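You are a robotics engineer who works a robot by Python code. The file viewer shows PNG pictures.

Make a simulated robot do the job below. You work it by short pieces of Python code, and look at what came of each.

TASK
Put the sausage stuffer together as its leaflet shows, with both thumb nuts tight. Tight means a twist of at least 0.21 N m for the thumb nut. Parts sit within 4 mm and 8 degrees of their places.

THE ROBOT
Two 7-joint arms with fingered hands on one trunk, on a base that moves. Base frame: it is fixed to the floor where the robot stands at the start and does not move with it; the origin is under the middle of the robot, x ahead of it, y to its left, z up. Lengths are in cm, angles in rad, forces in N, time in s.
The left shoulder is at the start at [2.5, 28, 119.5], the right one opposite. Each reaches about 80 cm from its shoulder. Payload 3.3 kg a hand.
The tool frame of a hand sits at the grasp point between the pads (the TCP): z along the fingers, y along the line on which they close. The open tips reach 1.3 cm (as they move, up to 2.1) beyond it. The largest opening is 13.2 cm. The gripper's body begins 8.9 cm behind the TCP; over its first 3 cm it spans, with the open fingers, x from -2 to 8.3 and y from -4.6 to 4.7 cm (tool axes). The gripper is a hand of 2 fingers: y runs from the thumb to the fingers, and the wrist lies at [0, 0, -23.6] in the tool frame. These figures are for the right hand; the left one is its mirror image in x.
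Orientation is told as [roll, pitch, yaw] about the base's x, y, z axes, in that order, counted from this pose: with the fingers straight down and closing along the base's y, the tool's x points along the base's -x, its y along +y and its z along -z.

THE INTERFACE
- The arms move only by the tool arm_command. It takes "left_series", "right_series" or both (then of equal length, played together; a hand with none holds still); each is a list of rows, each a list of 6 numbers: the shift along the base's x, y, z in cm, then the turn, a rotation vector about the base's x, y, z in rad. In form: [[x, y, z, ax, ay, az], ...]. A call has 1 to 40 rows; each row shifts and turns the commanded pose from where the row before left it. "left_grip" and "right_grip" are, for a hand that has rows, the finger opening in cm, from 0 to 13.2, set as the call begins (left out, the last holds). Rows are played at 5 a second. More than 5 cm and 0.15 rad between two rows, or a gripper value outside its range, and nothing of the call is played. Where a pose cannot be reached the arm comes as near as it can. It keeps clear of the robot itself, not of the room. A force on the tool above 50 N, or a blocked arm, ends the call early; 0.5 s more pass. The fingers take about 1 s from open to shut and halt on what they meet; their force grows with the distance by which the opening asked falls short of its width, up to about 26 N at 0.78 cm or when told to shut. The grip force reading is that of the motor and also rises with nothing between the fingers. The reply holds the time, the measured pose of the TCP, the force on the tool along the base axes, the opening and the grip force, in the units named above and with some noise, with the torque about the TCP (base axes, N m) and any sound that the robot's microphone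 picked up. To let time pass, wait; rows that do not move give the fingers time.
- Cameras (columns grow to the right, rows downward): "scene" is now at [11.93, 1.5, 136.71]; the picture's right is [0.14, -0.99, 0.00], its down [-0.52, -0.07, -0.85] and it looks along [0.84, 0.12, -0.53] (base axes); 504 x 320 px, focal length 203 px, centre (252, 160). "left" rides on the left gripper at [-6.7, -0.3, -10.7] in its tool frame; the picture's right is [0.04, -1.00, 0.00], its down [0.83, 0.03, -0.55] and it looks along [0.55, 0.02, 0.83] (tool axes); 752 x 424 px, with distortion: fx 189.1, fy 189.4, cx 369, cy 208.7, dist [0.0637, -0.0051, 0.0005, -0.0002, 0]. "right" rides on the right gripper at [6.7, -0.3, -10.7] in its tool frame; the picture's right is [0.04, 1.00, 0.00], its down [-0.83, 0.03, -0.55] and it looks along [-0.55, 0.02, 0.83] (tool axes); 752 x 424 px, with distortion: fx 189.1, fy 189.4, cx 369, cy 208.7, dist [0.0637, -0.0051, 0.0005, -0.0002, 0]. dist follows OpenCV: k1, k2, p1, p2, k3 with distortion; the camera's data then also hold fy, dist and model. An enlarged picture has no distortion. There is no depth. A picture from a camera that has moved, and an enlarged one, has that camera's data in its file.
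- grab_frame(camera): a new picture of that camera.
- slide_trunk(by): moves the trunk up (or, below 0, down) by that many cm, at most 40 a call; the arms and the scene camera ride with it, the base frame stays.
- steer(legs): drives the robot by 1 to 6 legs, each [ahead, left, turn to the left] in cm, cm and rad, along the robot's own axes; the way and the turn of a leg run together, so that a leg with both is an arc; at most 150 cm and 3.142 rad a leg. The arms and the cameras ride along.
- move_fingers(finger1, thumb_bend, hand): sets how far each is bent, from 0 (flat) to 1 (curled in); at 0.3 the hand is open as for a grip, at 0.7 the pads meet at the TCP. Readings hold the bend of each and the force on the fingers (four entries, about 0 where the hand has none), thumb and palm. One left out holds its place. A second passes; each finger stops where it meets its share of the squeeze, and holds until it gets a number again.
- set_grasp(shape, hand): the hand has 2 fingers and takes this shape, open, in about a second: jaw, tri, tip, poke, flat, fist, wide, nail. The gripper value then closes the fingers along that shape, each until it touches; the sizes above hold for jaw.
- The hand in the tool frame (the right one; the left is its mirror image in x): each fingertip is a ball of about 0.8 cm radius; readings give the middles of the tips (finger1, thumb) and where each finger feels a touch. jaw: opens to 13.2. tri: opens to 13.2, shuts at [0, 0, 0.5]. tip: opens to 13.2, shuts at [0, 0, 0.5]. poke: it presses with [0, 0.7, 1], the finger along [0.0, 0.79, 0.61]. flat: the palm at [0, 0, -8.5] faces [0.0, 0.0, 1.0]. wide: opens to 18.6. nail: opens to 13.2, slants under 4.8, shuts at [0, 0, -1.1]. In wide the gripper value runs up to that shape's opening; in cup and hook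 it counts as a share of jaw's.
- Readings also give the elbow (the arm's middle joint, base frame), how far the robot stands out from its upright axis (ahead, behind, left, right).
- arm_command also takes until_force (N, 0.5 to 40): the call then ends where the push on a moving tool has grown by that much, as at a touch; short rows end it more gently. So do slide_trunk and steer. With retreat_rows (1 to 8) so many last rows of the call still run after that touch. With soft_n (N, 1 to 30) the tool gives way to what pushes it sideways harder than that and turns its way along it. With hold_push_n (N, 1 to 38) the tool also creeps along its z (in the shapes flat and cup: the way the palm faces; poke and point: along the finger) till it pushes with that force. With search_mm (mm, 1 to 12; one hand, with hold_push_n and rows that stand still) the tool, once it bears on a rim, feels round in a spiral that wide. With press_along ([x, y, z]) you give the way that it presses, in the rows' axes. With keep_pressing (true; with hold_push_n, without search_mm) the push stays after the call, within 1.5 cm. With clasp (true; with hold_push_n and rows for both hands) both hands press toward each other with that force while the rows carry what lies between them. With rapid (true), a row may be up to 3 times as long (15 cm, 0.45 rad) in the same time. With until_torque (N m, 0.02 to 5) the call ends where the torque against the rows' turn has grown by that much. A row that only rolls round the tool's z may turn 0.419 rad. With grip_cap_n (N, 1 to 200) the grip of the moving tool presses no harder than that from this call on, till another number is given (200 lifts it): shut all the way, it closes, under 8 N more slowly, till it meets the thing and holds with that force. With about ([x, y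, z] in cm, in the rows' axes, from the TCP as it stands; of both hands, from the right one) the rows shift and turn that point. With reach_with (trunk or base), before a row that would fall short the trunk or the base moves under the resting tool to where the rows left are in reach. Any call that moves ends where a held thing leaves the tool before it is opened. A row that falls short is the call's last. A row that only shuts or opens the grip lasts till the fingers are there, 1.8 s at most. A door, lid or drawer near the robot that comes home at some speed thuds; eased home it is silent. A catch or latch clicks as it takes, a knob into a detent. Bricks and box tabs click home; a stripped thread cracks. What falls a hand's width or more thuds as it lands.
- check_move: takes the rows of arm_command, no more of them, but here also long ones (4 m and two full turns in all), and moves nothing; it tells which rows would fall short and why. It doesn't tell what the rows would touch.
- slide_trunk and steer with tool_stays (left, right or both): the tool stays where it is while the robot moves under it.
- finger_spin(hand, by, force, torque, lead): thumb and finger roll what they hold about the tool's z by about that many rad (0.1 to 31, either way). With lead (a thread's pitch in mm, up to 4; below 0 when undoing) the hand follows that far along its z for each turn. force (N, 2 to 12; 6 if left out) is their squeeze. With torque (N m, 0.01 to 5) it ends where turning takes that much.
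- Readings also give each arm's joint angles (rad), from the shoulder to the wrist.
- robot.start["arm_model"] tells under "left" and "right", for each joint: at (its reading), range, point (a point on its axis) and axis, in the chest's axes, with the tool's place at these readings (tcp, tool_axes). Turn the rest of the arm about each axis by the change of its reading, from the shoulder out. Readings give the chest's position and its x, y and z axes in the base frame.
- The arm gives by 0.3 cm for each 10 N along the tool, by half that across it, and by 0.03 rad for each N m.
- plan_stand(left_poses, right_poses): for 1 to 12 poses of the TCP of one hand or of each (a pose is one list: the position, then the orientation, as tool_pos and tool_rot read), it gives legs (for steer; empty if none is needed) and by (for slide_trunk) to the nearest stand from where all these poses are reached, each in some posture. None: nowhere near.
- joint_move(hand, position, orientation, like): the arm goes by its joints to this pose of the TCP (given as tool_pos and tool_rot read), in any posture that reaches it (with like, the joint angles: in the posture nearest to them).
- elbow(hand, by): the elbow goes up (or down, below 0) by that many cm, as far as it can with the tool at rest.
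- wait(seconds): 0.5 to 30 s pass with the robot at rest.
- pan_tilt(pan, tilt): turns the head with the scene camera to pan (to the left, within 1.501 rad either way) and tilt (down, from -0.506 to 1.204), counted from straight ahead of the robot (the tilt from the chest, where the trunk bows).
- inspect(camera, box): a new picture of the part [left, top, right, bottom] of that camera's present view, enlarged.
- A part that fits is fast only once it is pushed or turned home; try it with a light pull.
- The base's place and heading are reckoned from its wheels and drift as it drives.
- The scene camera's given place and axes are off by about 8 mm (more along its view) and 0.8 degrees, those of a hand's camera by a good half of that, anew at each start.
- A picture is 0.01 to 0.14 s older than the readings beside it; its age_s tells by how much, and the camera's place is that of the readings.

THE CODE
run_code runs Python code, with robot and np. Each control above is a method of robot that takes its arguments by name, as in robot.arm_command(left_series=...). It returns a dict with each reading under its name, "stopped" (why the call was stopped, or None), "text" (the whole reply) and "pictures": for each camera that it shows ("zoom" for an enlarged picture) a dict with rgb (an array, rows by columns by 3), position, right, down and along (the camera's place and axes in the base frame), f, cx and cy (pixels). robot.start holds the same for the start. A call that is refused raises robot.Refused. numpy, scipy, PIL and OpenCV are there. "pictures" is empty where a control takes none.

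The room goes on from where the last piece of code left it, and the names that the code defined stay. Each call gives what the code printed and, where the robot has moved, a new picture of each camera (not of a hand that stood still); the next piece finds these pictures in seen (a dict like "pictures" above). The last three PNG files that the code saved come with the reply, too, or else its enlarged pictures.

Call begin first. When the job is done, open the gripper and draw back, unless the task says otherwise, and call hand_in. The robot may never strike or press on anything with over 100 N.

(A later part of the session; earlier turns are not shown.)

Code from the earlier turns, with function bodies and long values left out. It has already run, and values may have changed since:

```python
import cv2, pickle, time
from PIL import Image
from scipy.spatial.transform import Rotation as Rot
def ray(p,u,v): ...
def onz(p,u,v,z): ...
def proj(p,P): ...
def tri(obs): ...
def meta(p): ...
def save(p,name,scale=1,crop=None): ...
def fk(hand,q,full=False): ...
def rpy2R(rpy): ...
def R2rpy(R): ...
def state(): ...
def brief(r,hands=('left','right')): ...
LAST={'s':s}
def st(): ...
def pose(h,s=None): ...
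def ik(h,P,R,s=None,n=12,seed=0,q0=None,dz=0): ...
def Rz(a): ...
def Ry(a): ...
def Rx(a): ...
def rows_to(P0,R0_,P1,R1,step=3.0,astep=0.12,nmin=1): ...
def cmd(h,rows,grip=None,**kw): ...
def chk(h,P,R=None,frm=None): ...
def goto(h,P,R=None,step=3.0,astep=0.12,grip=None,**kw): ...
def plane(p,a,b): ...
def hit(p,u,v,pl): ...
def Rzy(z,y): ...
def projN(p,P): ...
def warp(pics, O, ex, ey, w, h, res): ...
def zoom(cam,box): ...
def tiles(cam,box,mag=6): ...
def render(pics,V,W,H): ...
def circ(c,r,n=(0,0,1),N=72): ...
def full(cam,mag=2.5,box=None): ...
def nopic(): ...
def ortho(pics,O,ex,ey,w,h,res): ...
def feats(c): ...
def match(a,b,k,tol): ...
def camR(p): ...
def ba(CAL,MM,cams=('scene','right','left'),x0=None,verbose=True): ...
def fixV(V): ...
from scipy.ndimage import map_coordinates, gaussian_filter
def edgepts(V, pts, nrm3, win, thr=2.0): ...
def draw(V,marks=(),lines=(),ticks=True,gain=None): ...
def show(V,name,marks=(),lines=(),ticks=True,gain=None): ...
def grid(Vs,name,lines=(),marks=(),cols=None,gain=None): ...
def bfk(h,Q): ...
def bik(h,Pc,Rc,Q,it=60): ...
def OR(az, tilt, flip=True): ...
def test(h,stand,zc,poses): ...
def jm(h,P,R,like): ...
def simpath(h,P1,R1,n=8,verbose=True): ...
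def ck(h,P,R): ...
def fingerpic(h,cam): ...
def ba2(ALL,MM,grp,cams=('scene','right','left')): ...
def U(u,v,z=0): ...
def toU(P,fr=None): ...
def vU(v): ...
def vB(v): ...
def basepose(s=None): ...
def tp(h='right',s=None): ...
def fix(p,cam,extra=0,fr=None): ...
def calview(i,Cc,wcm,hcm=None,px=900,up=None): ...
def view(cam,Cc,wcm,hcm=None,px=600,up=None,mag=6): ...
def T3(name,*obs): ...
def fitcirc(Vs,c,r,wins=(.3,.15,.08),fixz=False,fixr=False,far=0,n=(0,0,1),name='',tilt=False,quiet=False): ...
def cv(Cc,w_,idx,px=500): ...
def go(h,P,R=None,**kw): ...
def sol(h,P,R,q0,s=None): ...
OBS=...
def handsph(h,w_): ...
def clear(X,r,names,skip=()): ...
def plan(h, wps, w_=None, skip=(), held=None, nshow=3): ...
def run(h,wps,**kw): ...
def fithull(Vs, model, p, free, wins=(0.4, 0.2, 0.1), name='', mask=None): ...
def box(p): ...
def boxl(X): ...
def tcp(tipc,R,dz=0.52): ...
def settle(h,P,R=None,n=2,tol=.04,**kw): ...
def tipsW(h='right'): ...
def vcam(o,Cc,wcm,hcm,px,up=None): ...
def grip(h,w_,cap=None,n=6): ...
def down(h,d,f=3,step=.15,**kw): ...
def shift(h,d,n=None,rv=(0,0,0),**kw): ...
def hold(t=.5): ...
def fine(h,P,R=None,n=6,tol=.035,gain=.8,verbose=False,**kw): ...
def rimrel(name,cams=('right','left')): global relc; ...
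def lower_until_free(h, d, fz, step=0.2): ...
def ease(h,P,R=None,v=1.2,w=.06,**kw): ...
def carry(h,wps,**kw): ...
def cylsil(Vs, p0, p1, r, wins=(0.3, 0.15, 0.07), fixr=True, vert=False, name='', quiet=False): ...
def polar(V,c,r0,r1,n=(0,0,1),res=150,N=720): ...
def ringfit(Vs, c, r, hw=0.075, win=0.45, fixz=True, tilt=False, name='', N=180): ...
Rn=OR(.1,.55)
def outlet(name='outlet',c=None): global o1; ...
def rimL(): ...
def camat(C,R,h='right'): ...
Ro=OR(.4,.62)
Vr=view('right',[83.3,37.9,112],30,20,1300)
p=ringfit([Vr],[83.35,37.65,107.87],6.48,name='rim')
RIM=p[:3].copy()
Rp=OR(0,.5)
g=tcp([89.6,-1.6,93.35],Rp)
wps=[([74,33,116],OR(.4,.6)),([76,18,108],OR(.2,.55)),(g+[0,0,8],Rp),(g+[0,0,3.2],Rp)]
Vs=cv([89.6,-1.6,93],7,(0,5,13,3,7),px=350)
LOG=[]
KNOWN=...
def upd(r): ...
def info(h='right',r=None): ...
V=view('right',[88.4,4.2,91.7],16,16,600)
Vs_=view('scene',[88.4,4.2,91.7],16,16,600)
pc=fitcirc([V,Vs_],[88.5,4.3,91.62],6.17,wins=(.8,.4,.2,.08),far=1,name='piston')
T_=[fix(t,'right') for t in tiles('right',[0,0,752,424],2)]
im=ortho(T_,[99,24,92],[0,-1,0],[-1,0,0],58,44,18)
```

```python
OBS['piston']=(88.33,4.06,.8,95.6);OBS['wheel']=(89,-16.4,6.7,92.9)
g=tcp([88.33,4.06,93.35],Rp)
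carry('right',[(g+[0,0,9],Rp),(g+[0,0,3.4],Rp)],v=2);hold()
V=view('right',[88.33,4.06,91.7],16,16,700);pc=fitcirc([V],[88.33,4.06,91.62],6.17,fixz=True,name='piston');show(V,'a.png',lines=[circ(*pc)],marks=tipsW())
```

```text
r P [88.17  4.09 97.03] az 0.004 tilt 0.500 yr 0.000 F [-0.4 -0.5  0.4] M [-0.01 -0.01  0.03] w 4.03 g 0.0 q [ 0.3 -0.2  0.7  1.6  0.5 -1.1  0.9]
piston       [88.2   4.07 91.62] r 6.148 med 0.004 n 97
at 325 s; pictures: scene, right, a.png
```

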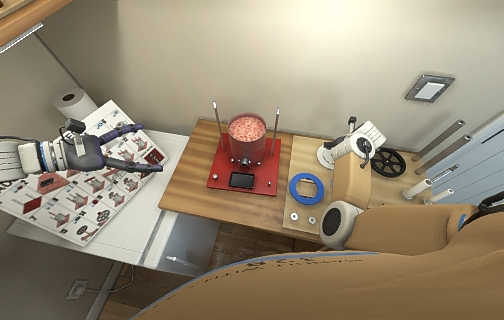

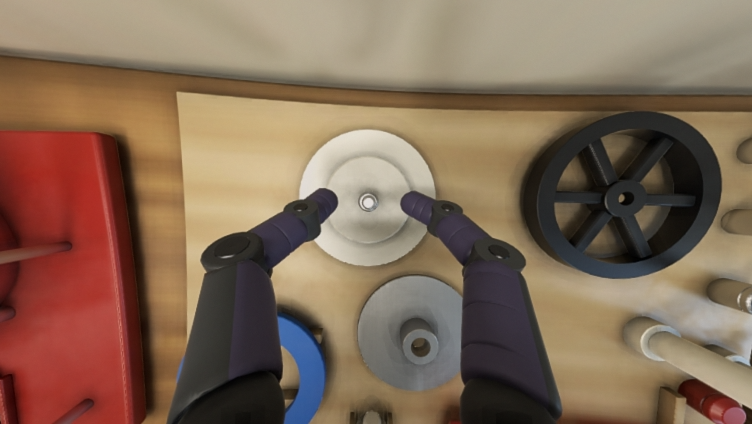

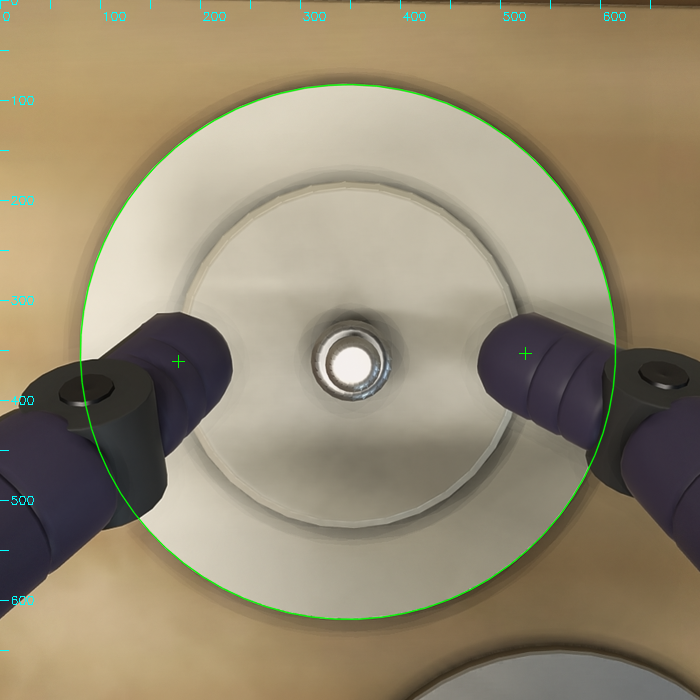

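```python
def pick(tipc,R,cap,h='right',tol=.06,dz=.52,w0=0):
    g=tcp(tipc,R,dz);P0,_=tp(h)
    d=g-P0;n=max(1,int(np.ceil(np.linalg.norm(d)/.5)))
    r=cmd(h,[np.r_[vB(d/n),0,0,0]]*n+[[0]*6]*2,until_force=5)
    if r['stopped']: info(h);return False
    e=fine(h,g,None,n=4,tol=tol,gain=.7,until_force=5);print('pos err',e)
    r=grip(h,w0,cap,8);info(h);print('  forces',r[h+'_finger forces'],'touch',r.get(h+'_touch'));return True
pick([88.2,4.07,93.35],Rp,14)
P0,Ra=tp();shift('right',[0,0,1.5],5);shift('right',[0,0,4],4);hold();info()
P1,R1_=tp();cc=pc[0]+P1-P0
V=view('right',cc,16,16,600);Vs_=view('scene',cc,16,16,600);Vl=view('left',cc,16,16,600)
p=fitcirc([V],cc,6.148,fixr=True,tilt=True,name='held');print('exp',cc);grid([V,Vl],'a.png',lines=[circ(p[:3],6.148)])
relp=R1_.T@(p[:3]-P1)
```

```text
pos err [0.06 0.09 0.04]
r P [87.87  4.04 93.74] az 0.004 tilt 0.500 yr 0.000 F [-0.5  0.9  0.2] M [-0.02 -0.02 -0.02] w 1.21 g 14.3 q [ 0.3 -0.2  0.8  1.4  0.4 -1.   0.9]
  forces [11.9, 0.0, 0.0, 0.0, 11.7, 0.0] touch [[0.13, 0.94, 0.49], [0.14, -0.75, 0.47]]
r P [88.12  4.03 99.25] az -0.005 tilt 0.499 yr 0.004 F [ 0.6 -0.1 -1.1] M [ 0.01  0.01 -0.01] w 1.21 g 13.9 q [ 0.3 -0.2  0.6  1.6  0.6 -1.2  0.8]
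held         [88.39  4.14 96.99] r 6.148 med 0.003 n 84 tilt mrad [-62.66  29.48]
exp [88.45  4.06 97.13]
at 336 s; pictures: scene, right, a.png
```

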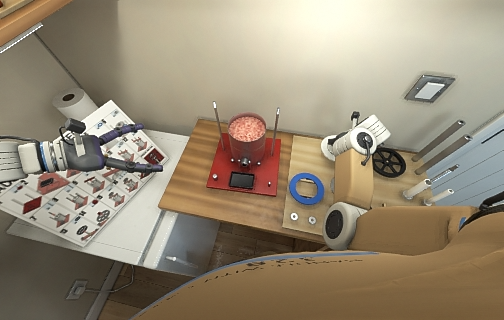

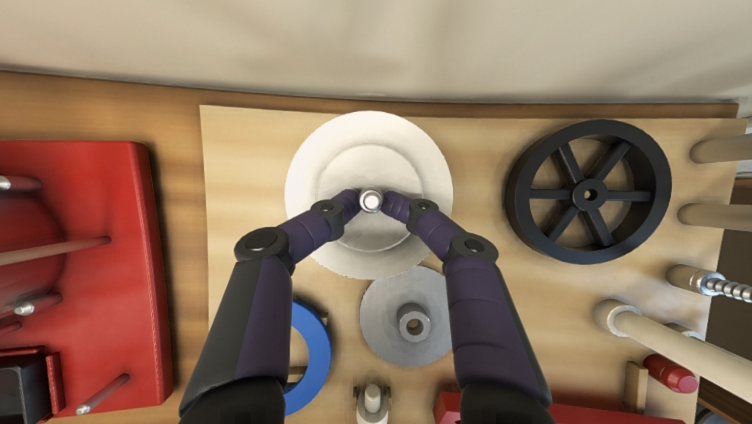

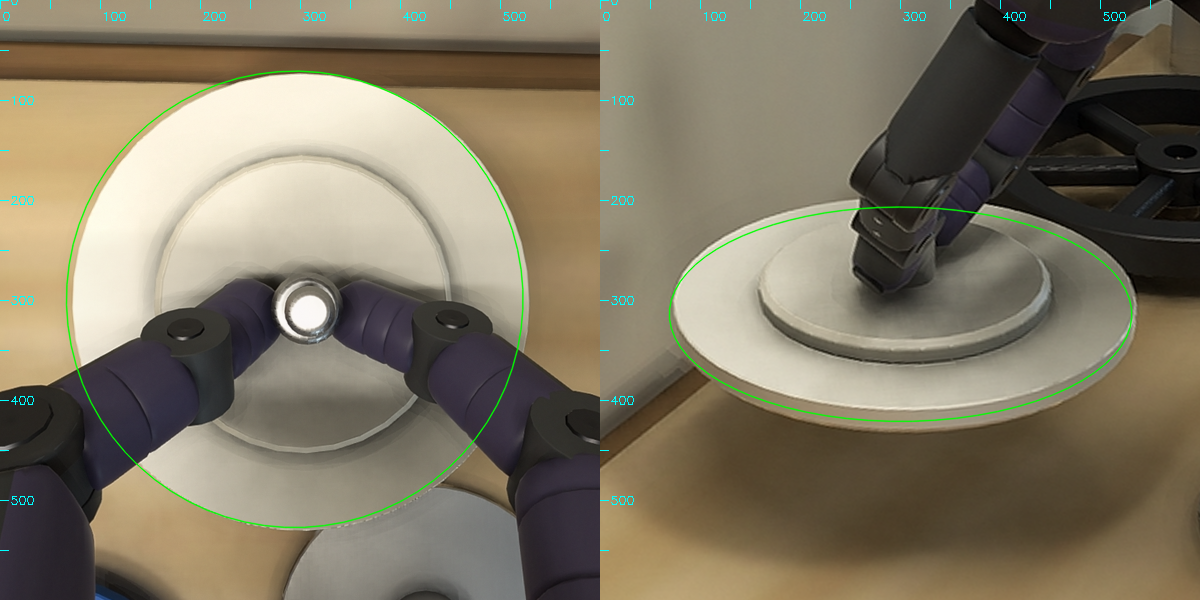

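```python
OBS.pop('piston')
def disc(rel,R,r,n=8,rr=.8,dz=0): return [(rel+R.T@np.array([(r-rr)*np.cos(a),(r-rr)*np.sin(a),dz]),rr) for a in np.arange(n)*2*np.pi/n]
Rq=OR(.45,.5)
wps=[([86,6,108],OR(.15,.5)),([77,17,112],OR(.35,.5)),([74.5,28,114],Rq),([76.5,37.5,114],Rq),([83,37.7,113],Rq)]
plan('right',wps,held=disc(relp,Rp,6.2,12,dz=-.4));carry('right',wps,v=2.2);hold()
def heldcirc(rel,r,cams,size,name='held',wins=(.4,.2,.08),n=(0,0,1),far=0,px=600):
    P1,R1_=tp();cc=P1+R1_@rel;Vs=[view(c,cc,size,size,px) for c in cams]
    p=fitcirc(Vs,cc,r,fixr=True,tilt=True,name=name,wins=wins,far=far);nn=Rot.from_rotvec([p[4],p[5],0]).apply([0,0,1])
    return p,nn,Vs,R1_.T@(p[:3]-P1)
p,nn,Vs,relp=heldcirc(relp,6.148,('right','left','scene'),17,far=1);grid(Vs,'a.png',lines=[circ(p[:3],6.148,nn)])
```

```text
-> [ 86.   6. 108.] margin 0.31 [ 0.1  0.1  0.2  2.   0.6 -1.6  1.1] wall-HELD 2.7; table-HELD 6.2; plate-HELD 7.6
 -> [ 77.  17. 112.] margin 0.22 [ 0.1  0.4 -0.4  2.3  0.5 -1.8  1.7] wall-HELD 5.5; rodR-HELD 6.1; cyl-HELD 8.8
 -> [ 74.5  28.  114. ] margin 0.13 [ 0.4  0.3 -0.8  2.1  0.5 -1.9  2. ] rodR-HELD 2.3; cyl-HELD 2.8; tallR-HELD 13.2
 -> [ 76.5  37.5 114. ] margin 0.13 [ 0.6  0.1 -0.9  1.8  0.6 -1.8  1.9] rodR-HELD 2.4; cyl-HELD 2.6; rodL-HELD 5.1
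 -> [ 83.   37.7 113. ] margin 0.24 [ 0.6 -0.  -0.6  1.5  0.6 -1.6  1.6] cyl-HELD 1.6; rodR-j1 3.1; rodL-HELD 3.2
  check: every row is in reach
r P [ 83.17  37.74 112.9 ] az 0.452 tilt 0.498 yr 0.005 F [ 0.1  0.3 -1.5] M [0.01 0.02 0.  ] w 1.18 g 13.8 q [ 0.6  0.  -0.6  1.5  0.4 -1.6  1.8]
held         [ 83.5   37.78 110.87] r 6.148 med 0.008 n 90 tilt mrad [-0.22 16.3 ]
at 347 s; pictures: scene, right, a.png
```

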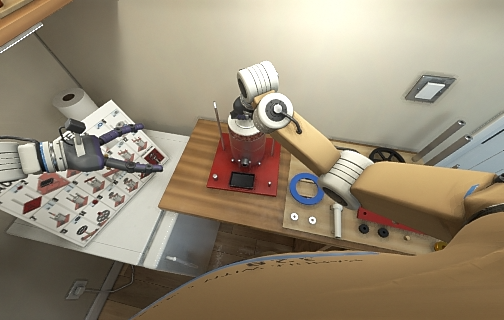

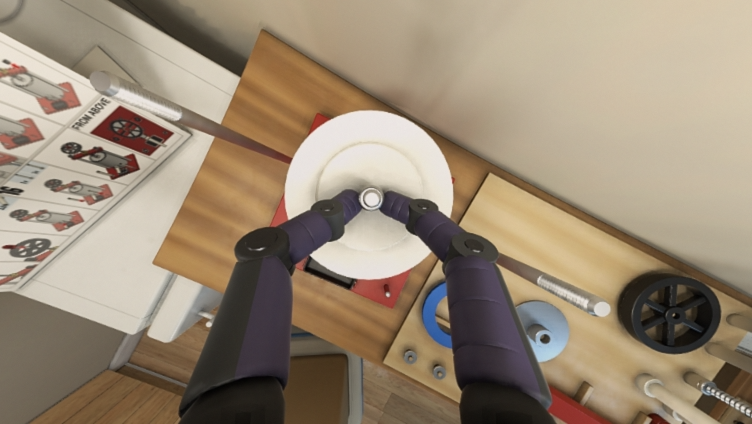

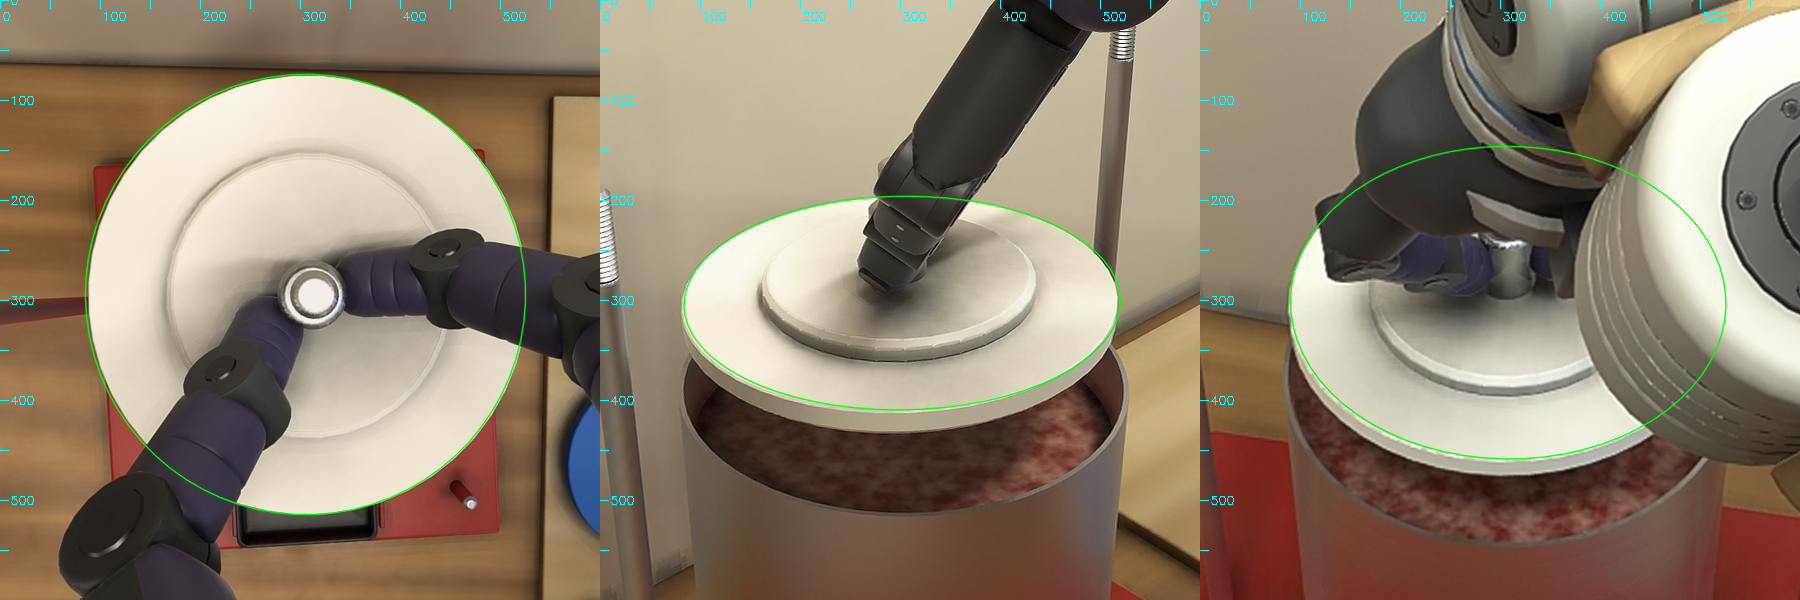

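```python
def heldR(rel,r,size=16,name='held',cam='right',wins=(.3,.15,.07),**kw):
    P1,R1_=tp();cc=P1+R1_@rel;V=view(cam,cc,size,size,600);c=fitcirc([V],cc,r,fixr=True,name=name,wins=wins,**kw)[0];return c,V,R1_.T@(c-P1)
c,V,relp=heldR(relp,6.148)
tg=np.array([83.35,37.78,0]);P1,R1_=tp()
fine('right',[*(tg-R1_@relp)[:2],111.1],n=4,tol=.06);info()
c,V,_=heldR(relp,6.148)
Vl=view('left',[83.3,37.8,108.3],17,11,700)
fitcirc([Vl],c,6.148,fixr=True,far=1,name='L piston');fitcirc([Vl],RIM,6.55,fixr=True,far=-1,name='L rim')
grid([Vl],'a.png',lines=[circ(c,6.148),circ(RIM,6.55)])
```

```text
held         [ 83.44  37.72 110.82] r 6.148 med 0.002 n 83 
r P [ 83.08  37.85 111.11] az 0.452 tilt 0.498 yr 0.005 F [-0.4 -0.5 -2.3] M [ 0.03  0.01 -0.02] w 1.18 g 13.9 q [ 0.6 -0.  -0.6  1.5  0.4 -1.6  1.8]
held         [ 83.46  37.92 109.1 ] r 6.148 med 0.011 n 63 
L piston     [ 84.04  37.39 108.63] r 6.148 med 0.011 n 43 
L rim        [ 84.03  37.22 107.44] r 6.550 med 0.002 n 58
at 350 s; pictures: scene, right, a.png
```

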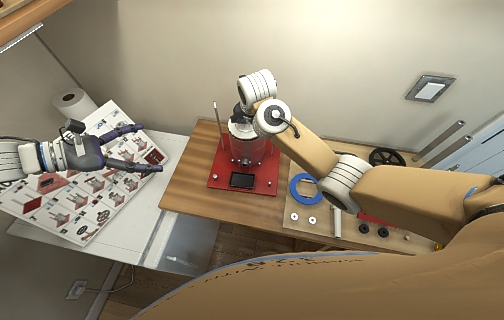

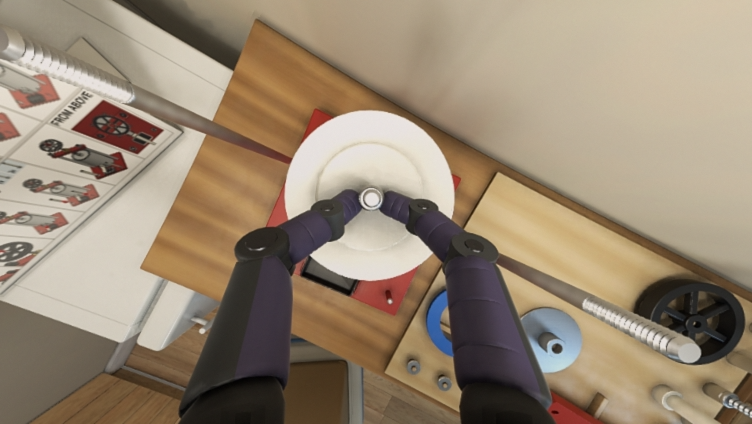

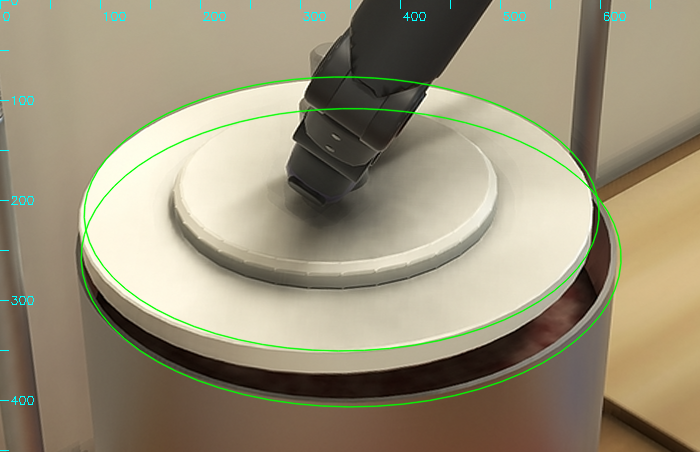

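```python
P0,_=tp();fine('right',P0+[-.09,-.14,-.2],n=3,tol=.04);info()
down('right',1.0,f=2.5,step=.12);hold();info()
def both(name=''):
    P1,R1_=tp();cc=P1+R1_@relp;V=view('right',cc,16,16,800)
    c=fitcirc([V],cc,6.148,fixr=True,wins=(.15,.07),name='piston');return c,V
c,V=both()
down('right',2.0,f=2.5,step=.12);hold();info();c,V=both();p=ringfit([V],RIM,6.49,win=.25,name='rim');show(V,'a.png',lines=[circ(*c)])
```

```text
r P [ 83.16  37.7  111.02] az 0.452 tilt 0.498 yr 0.005 F [ 0.2  0.2 -0.9] M [ 0.04 -0.02 -0.01] w 1.18 g 13.4 q [ 0.6 -0.  -0.6  1.5  0.4 -1.6  1.8]
r P [ 83.04  37.74 110.09] az 0.452 tilt 0.498 yr 0.005 F [-0.1  0.7 -1.6] M [0.   0.02 0.04] w 1.19 g 14.0 q [ 0.5 -0.  -0.6  1.5  0.4 -1.5  1.8]
piston       [ 83.31  37.73 108.09] r 6.148 med 0.010 n 62 
  >> t=357.6 stopped in row 13 (right hand): the force on the tool changed by as much as was asked; the commanded pose now lies on the row's line, as far along as the tool got
r P [ 82.93  37.68 108.84] az 0.450 tilt 0.498 yr 0.005 F [-0.8 -1.7 -0.4] M [0.01 0.03 0.  ] w 1.22 g 13.9 q [ 0.5 -0.  -0.6  1.5  0.4 -1.5  1.7]
piston       [ 83.23  37.65 106.76] r 6.148 med 0.011 n 48 
rim        [ 83.41  37.82 107.87] r 6.439 tilt [0. 0.] med 0.011 n 158
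at 358 s; pictures: scene, right, a.png
```

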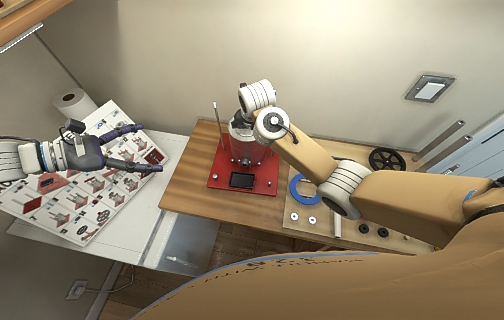

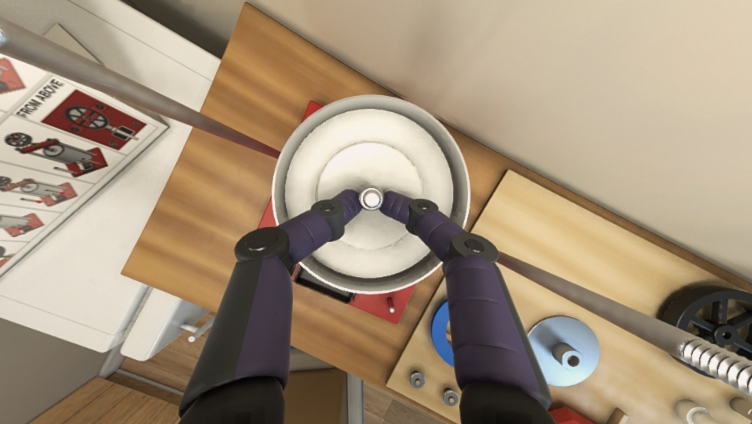

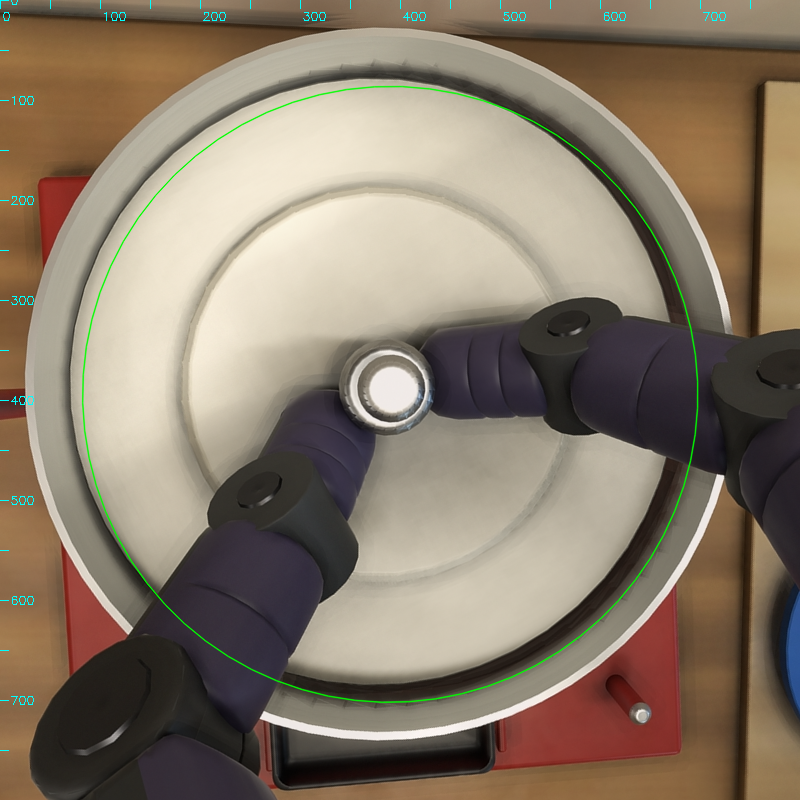

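```python
def edgepts(V,pts,pol,win,thr=2.0):
    # pol: None, or (channel weights, sign): sign>0 if that value falls going outward from the curve's centre
    if 'g' not in V: V['g']=gaussian_filter(V['rgb'].astype(np.float32),(1,1,0))
    u,v=projN(V,pts);q=np.c_[u,v]
    tg=np.gradient(q,axis=0);tg/=np.linalg.norm(tg,axis=1)[:,None]+1e-9;n=np.c_[tg[:,1],-tg[:,0]]
    if ((q-q.mean(0))*n).sum()<0: n=-n
    s=V['f']/np.linalg.norm(pts.mean(0)-V['position']);k=max(int(win*s),2);t=np.arange(-k-1,k+1.01,.5)
    X=q[:,None]+t[None,:,None]*n[:,None];H,W=V['rgb'].shape[:2]
    pr=np.stack([map_coordinates(V['g'][...,c],[X[...,1]-.5,X[...,0]-.5],order=1,mode='nearest') for c in range(3)],-1)
    gr=np.gradient(pr,.5,axis=1);pol=pol if pol is not None else POL[0]
    g=np.linalg.norm(gr,axis=2) if pol is None else np.maximum(-gr@np.array(pol,float),0)
    gw=g*np.exp(-.5*(t/k)**2)
    j=gw[:,1:-1].argmax(1)+1;i=np.arange(len(j));a,b,c=g[i,j-1],g[i,j],g[i,j+1]
    off=np.clip(.5*(a-c)/(a-2*b+c-1e-9),-1,1)*.5
    ok=(b>thr)&(b>=a)&(b>=c)&(q[:,0]>k)&(q[:,0]<W-k)&(q[:,1]>k)&(q[:,1]<H-k)
    return q+(t[j]+off)[:,None]*n,n,ok,s
POL=[None]
def fc(Vs,c,r,pol=None,**kw):
    POL[0]={'bright':(.6,.6,.6),'dark':(-.6,-.6,-.6),'blue':(-1,0,1),'red':(1,-1,0),'notred':(-1,1,0),'notblue':(1,0,-1),None:None}[pol]
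    try: return fitcirc(Vs,c,r,**kw)
    finally: POL[0]=None
grip('right',5);shift('right',[0,0,4],4);hold();info()
V=view('right',[83.35,37.8,107],16,16,800);p=ringfit([V],RIM,6.49,win=.25,name='rim');c=fc([V],[83.45,37.9,106.67],6.148,'bright',fixr=True,name='piston');show(V,'a.png',lines=[circ(*c)]);print('piston-rim',c[0]-p[:3])
```

```text
r P [ 83.01  37.76 112.75] az 0.452 tilt 0.498 yr 0.005 F [-0.1 -0.7  0.3] M [-0.02  0.02  0.01] w 5.06 g 0.1 q [ 0.6  0.  -0.6  1.5  0.4 -1.6  1.8]
rim        [ 83.4   37.64 107.87] r 6.471 tilt [0. 0.] med 0.001 n 157
piston       [ 83.46  37.79 106.49] r 6.148 med 0.003 n 94 
piston-rim [ 0.06  0.15 -1.38]
at 362 s; pictures: scene, right, a.png
```

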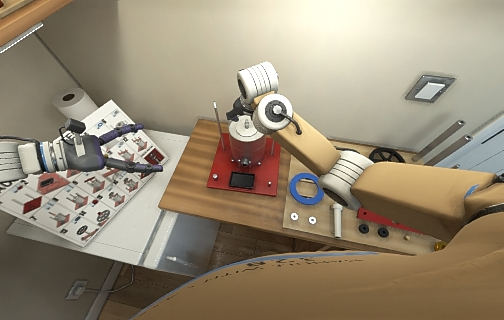

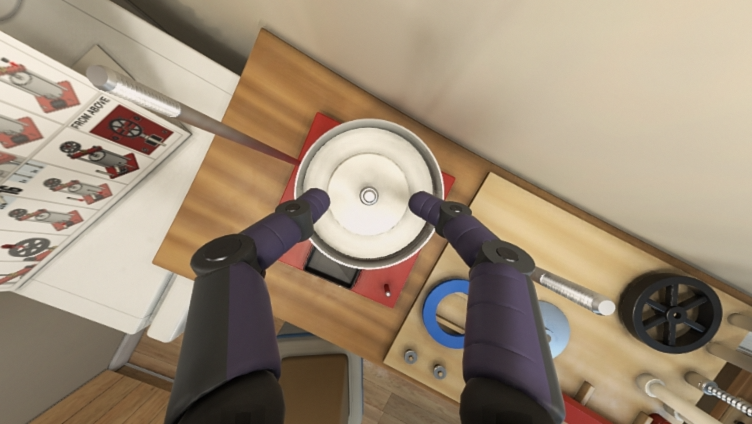

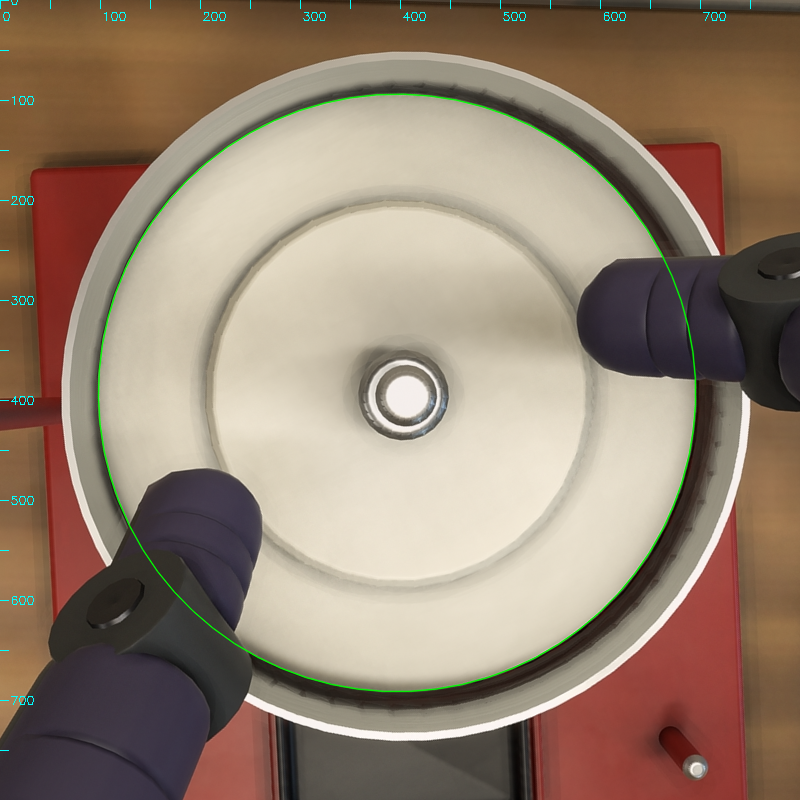

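```python
OBS['stud']=(83.42,37.87,.8,110.5)
Rp=OR(0.05,.4);g=tcp([72,13.7,92.3],Rp)
wps=[([80,37,116],OR(.45,.5)),([73,32,115],OR(.4,.55)),([72,18,106],OR(.15,.45)),(g+[0,0,4],Rp)]
plan('right',wps,w_=6);carry('right',wps[:3],v=3);upd(robot.set_grasp(shape='wide',hand='right'));grip('right',14);carry('right',wps[3:],v=2);hold()
V=view('right',[72,13.7,92.3],20,18,750);ro=fc([V],[72,13.7,92.36],6.22,'blue',fixz=True,wins=(.5,.2,.08),name='ring');ri=fc([V],ro[0],4.0,'notblue',fixz=True,name='inner');show(V,'a.png',lines=[circ(*ro),circ(*ri)],marks=tipsW());print(tipsW())
```

```text
-> [ 80.  37. 116.] margin 0.21 [ 0.6  0.1 -0.7  1.7  0.6 -1.8  1.8] rodR-j1 2.0; stud-tip 3.3; cyl-tip 4.7
 -> [ 73.  32. 115.] margin 0.10 [ 0.6  0.3 -1.1  2.1  0.6 -1.9  2.2] rodR-mid 3.6; stud-tip 6.2; cyl-tip 6.5
 -> [ 72.  18. 106.] margin 0.11 [ 0.3  0.7 -1.   2.2  0.8 -1.7  2.3] cyl-tip 6.9; rodR-tip 8.0; stud-tip 11.0
 -> [71.8  13.69 96.78] margin 0.33 [-0.2  0.3 -0.5  1.9  0.9 -1.4  1.8] table-tip 4.7; noz-j2 5.6; pegR-j2 8.0
  check: every row is in reach
r P [ 72.21  18.2  105.95] az 0.151 tilt 0.453 yr 0.003 F [-0.2  0.4  0.1] M [-0.02  0.01  0.02] w 5.06 g 0.0 q [ 0.2  0.6 -0.9  2.2  0.6 -1.7  2.3]
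r P [71.59 13.64 96.78] az 0.049 tilt 0.398 yr -0.006 F [-0.4 -0.7  0.6] M [ 0.01  0.01 -0.03] w 13.61 g 0.0 q [-0.2  0.4 -0.5  2.   0.7 -1.4  1.9]
ring         [71.9  13.75 92.36] r 6.211 med 0.002 n 105 
inner        [71.89 13.75 92.36] r 4.023 med 0.002 n 101 
[[72.1   5.87 96.46]
 [71.27 21.42 96.57]]
at 377 s; pictures: scene, right, a.png
```

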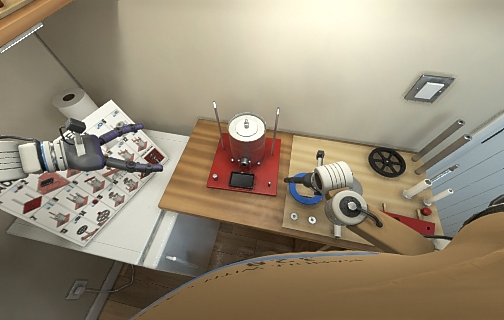

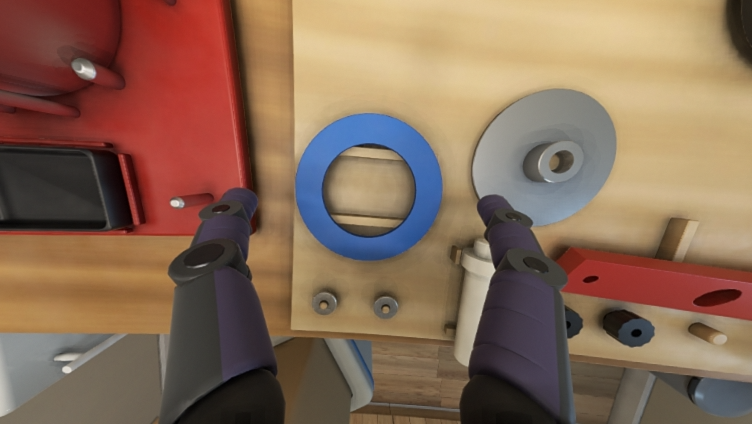

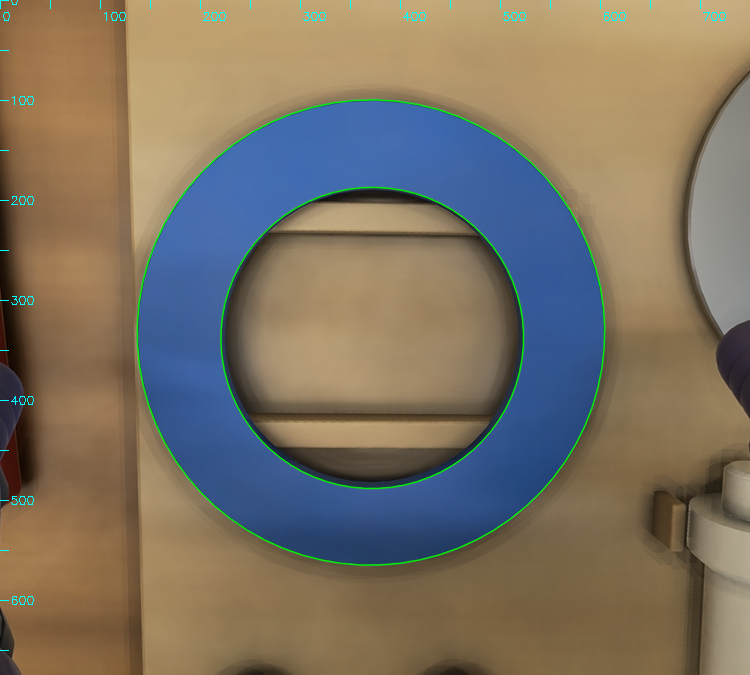

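```python
pick([71.9,13.75,92.24],Rp,9)
print(tipsW())
P0,Ra=tp();shift('right',[0,0,1.2],4);shift('right',[0,0,4],4);hold();info()
relr=Ra.T@(ro[0]-P0)
P1,R1_=tp();cc=P1+R1_@relr;Vs=[view(c,cc,17,17,600) for c in ('right','left')]
p=fc(Vs,cc,6.21,'blue',fixr=True,tilt=True,far=1,name='held');print('exp',cc);grid(Vs,'a.png',lines=[circ(p[:3],6.21,Rot.from_rotvec([p[4],p[5],0]).apply([0,0,1]))])
```

```text
pos err [ 0.16  0.   -0.02]
r P [71.56 13.75 92.74] az 0.049 tilt 0.398 yr -0.007 F [-1.7 -1.7  2.1] M [-0.01  0.03 -0.02] w 12.05 g 8.8 q [-0.2  0.2 -0.4  1.8  0.6 -1.2  1.9]
  forces [7.5, 0.0, 0.1, 0.0, 7.4, 0.0] touch [[-0.09, 6.22, 0.44], [0.06, -6.1, 0.51]]
[[72.17  6.97 92.1 ]
 [71.49 20.5  92.22]]
r P [71.68 13.71 97.99] az 0.047 tilt 0.399 yr -0.005 F [-0.5  0.7 -1.4] M [-0.   -0.01 -0.02] w 12.18 g 8.6 q [-0.1  0.4 -0.6  2.   0.8 -1.4  1.9]
held         [71.93 13.71 97.37] r 6.210 med 0.003 n 97 tilt mrad [-14.9    6.07]
exp [72.02 13.71 97.61]
at 389 s; pictures: scene, right, a.png
```

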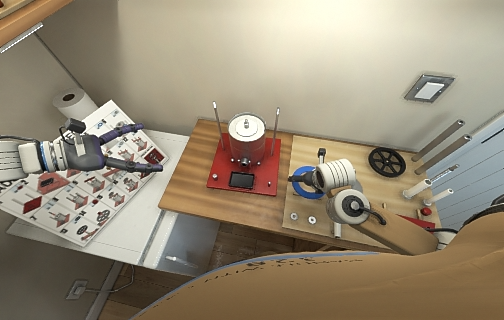

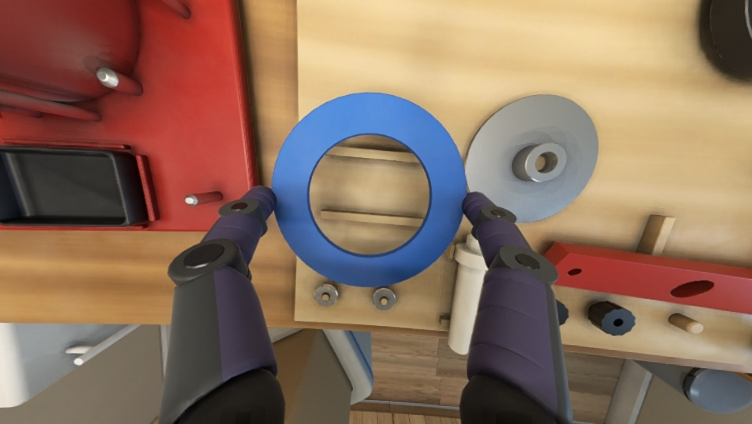

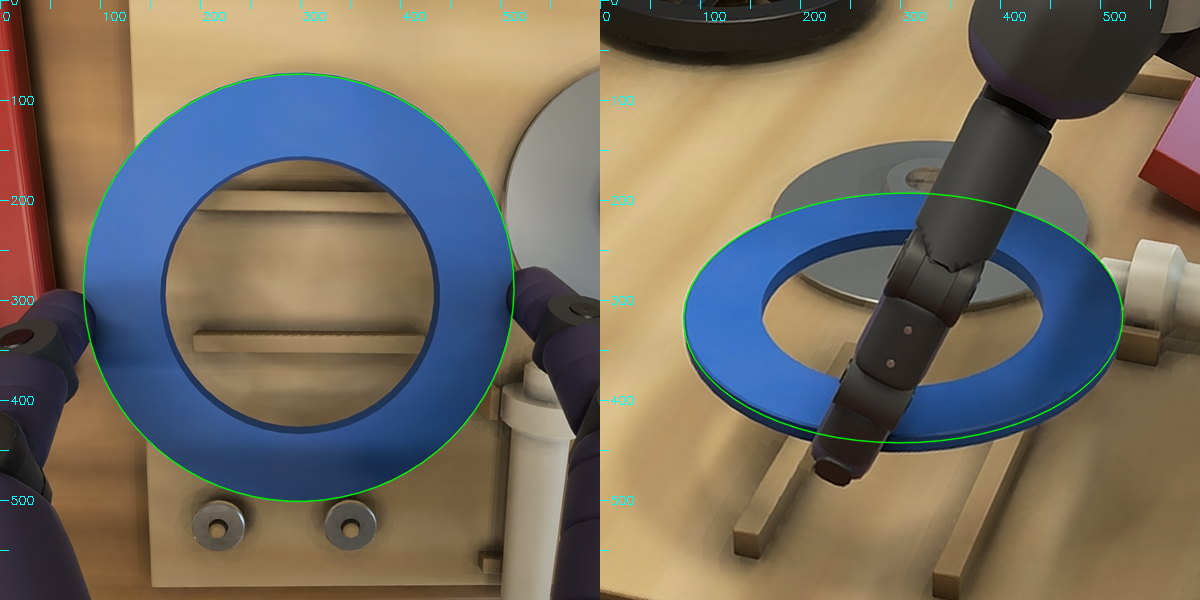

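```python
relr=R1_.T@(p[:3]-P1)
Rq=OR(.5,.42)
wps=[([73,22,104],OR(.3,.42)),([73,31,111],OR(.45,.44)),([74.5,37.5,113.3],OR(.5,.44)),([83.1,37.7,113.3],Rq)]
plan('right',wps,held=disc(relr,Rp,6.2,12,dz=-.2,rr=.4));carry('right',wps,v=2.2)
fine('right',[83.1,37.7,110.6],n=2,tol=.1);hold();info()
def ringnow():
    P1,R1_=tp();cc=P1+R1_@relr;V=view('right',cc,17,17,850)
    ro=fc([V],cc,6.21,'blue',fixr=True,name='ring',wins=(.3,.15,.07));ri=fc([V],ro[0]-[0,0,.4],4.02,'notblue',fixz=True,name='hole (low edge)')
    return V,ro,ri
V,ro,ri=ringnow();st_=fc([V],[83.45,37.85,110.3],.35,'bright',fixz=True,name='pin top',wins=(.25,.12,.05));show(V,'a.png',lines=[circ(*ro),circ(*ri),circ(*st_)])
```

```text
-> [ 73.  22. 104.] margin 0.37 [ 0.2  0.4 -0.8  2.   0.8 -1.6  1.9] pegR-tip 5.2; rodR-HELD 5.8; noz-tip 6.0
 -> [ 73.  31. 111.] margin 0.17 [ 0.4  0.3 -0.9  2.   0.6 -1.8  1.9] cyl-HELD 1.0; rodR-HELD 4.0; stud-HELD 5.4
 -> [ 74.5  37.5 113.3] margin 0.16 [ 0.6  0.1 -0.9  1.8  0.6 -1.8  1.8] cyl-HELD 2.6; stud-HELD 2.7; rodR-HELD 4.8
 -> [ 83.1  37.7 113.3] margin 0.20 [ 0.6 -0.1 -0.5  1.4  0.6 -1.7  1.5] stud-HELD 1.8; rodR-j1 2.0; rodL-HELD 3.3
  check: every row is in reach
r P [ 83.12  37.64 113.48] az 0.505 tilt 0.419 yr -0.004 F [-0.6 -0.3 -0.5] M [ 0.04 -0.02  0.02] w 12.18 g 8.8 q [ 0.6 -0.1 -0.5  1.5  0.5 -1.7  1.6]
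r P [ 83.12  37.72 110.67] az 0.505 tilt 0.419 yr -0.004 F [ 0.1  1.1 -0.1] M [ 0.02 -0.01  0.  ] w 12.18 g 9.4 q [ 0.6 -0.1 -0.5  1.4  0.5 -1.6  1.6]
ring         [ 83.38  37.99 110.16] r 6.210 med 0.003 n 103 
hole (low edge) [ 83.39  38.   109.76] r 3.992 med 0.002 n 110 
pin top      [ 83.37  37.97 110.3 ] r 0.344 med 0.003 n 94
at 399 s; pictures: scene, right, a.png
```

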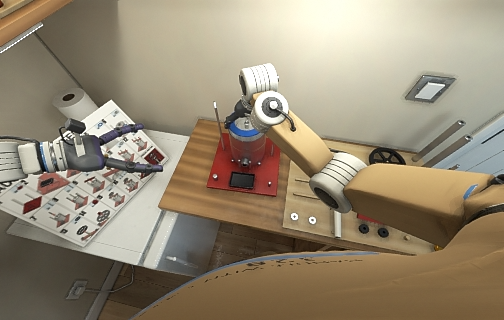

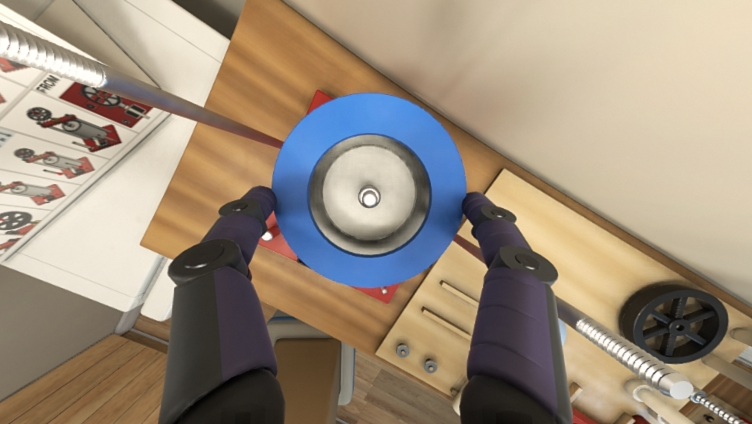

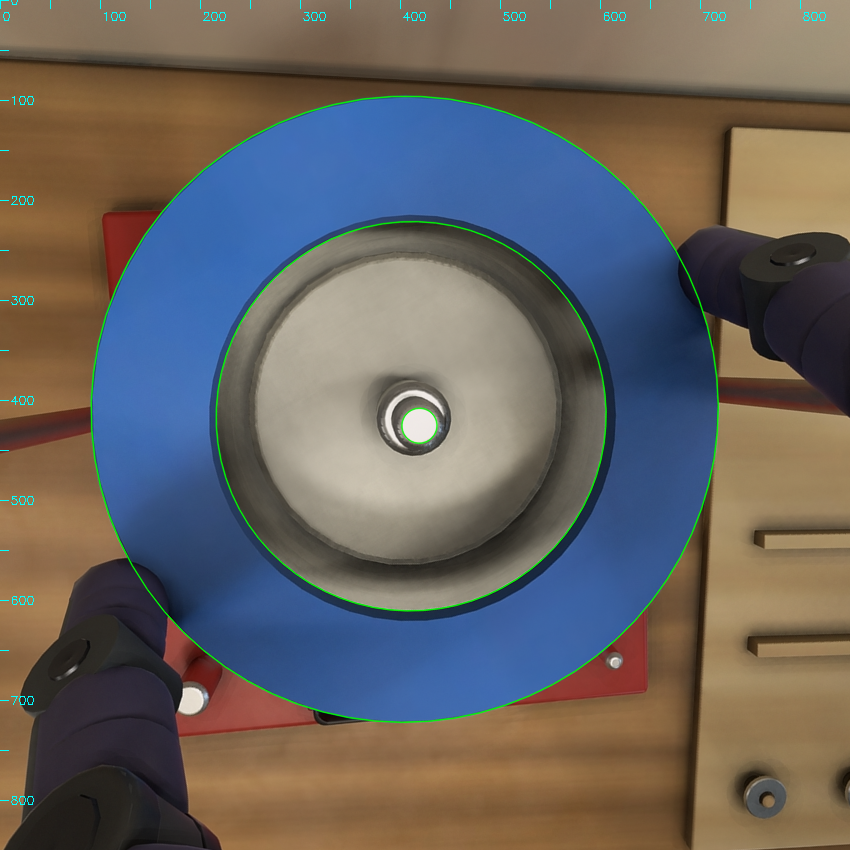

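```python
def ringerr():
    global relr
    P1,R1_=tp();cc=P1+R1_@relr;V=view('right',cc,17,17,850)
    ro=fc([V],cc,6.21,'blue',fixr=True,wins=(.3,.15,.07),quiet=True);relr=R1_.T@(ro[0]-P1)
    s_=fc([V],[83.38,37.9,110.3],.345,'bright',fixz=True,fixr=True,wins=(.25,.12,.05),quiet=True)
    print('ring',ro[0],'pin',s_[0],'ring-pin',(ro[0]-s_[0])[:2].round(3));return (ro[0]-s_[0])[:2],V,ro,s_
shift('right',[-.02,-.06,-.6],3);down('right',1.6,f=2,step=.1);hold();info();e,V,ro,s_=ringerr()
Vl=view('left',[83.3,37.8,108.3],17,11,800);show(Vl,'a.png')
```

```text
>> t=402.8 stopped in row 12 (right hand): the force on the tool changed by as much as was asked; the commanded pose now lies on the row's line, as far along as the tool got
r P [ 83.09  37.64 109.06] az 0.504 tilt 0.421 yr -0.001 F [ 1.  -0.2  0.8] M [-0.06 -0.02 -0.01] w 12.18 g 8.4 q [ 0.6 -0.1 -0.5  1.4  0.5 -1.6  1.6]
ring [ 83.26  37.83 108.41] pin [ 83.3   37.87 110.3 ] ring-pin [-0.04 -0.04]
at 403 s; pictures: scene, right, a.png
```

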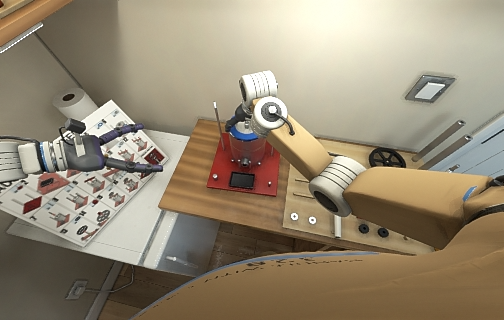

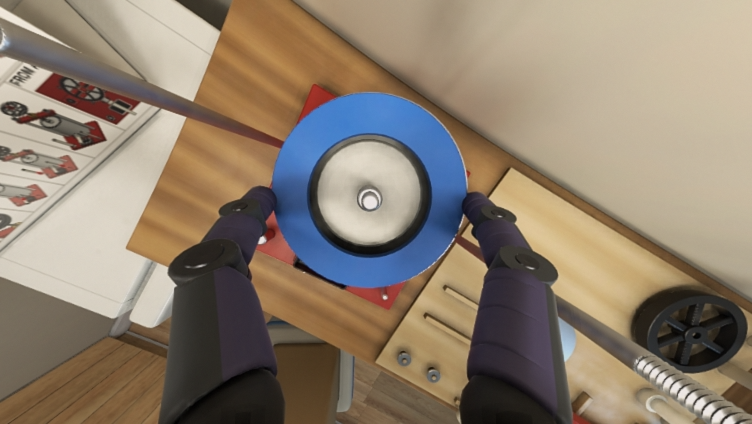

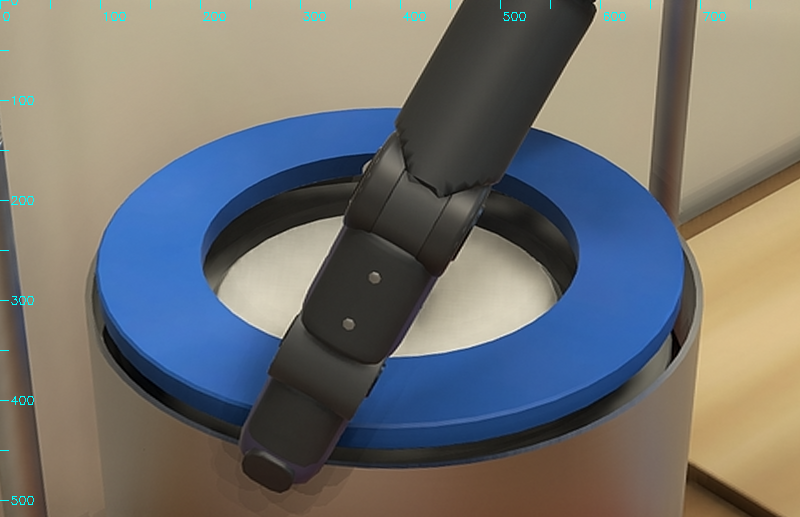

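```python
grip('right',13.6);hold();info();shift('right',[0,0,4],4);hold();info()
V=view('right',[83.35,37.8,107],16,16,700);Vl=view('left',[83.35,37.8,107],16,16,700)
p=ringfit([V],RIM,6.49,win=.25,name='rim');ro=fc([V],[83.35,37.8,107.05],6.21,'blue',fixr=True,tilt=True,name='ring');ri=fc([V,Vl],[83.35,37.8,107.05],4.02,'notblue',fixr=True,tilt=True,name='hole')
grid([V,Vl],'a.png')
```

```text
r P [ 83.11  37.61 109.02] az 0.505 tilt 0.421 yr -0.003 F [0.5 0.1 0.1] M [0.02 0.02 0.  ] w 13.55 g 0.1 q [ 0.6 -0.1 -0.5  1.4  0.5 -1.6  1.6]
r P [ 83.05  37.65 112.87] az 0.504 tilt 0.417 yr -0.004 F [ 0.4 -0.2 -0.3] M [ 0.02 -0.02  0.01] w 13.55 g 0.1 q [ 0.6 -0.1 -0.5  1.5  0.5 -1.7  1.6]
rim        [ 83.3   37.71 107.87] r 6.483 tilt [0. 0.] med 0.001 n 180
ring         [ 83.24  37.73 107.05] r 6.210 med 0.003 n 105 tilt mrad [-1.31 -4.18]
hole         [ 83.29  37.74 107.11] r 4.020 med 0.004 n 143 tilt mrad [-7.29 41.89]
at 408 s; pictures: scene, right, a.png
```

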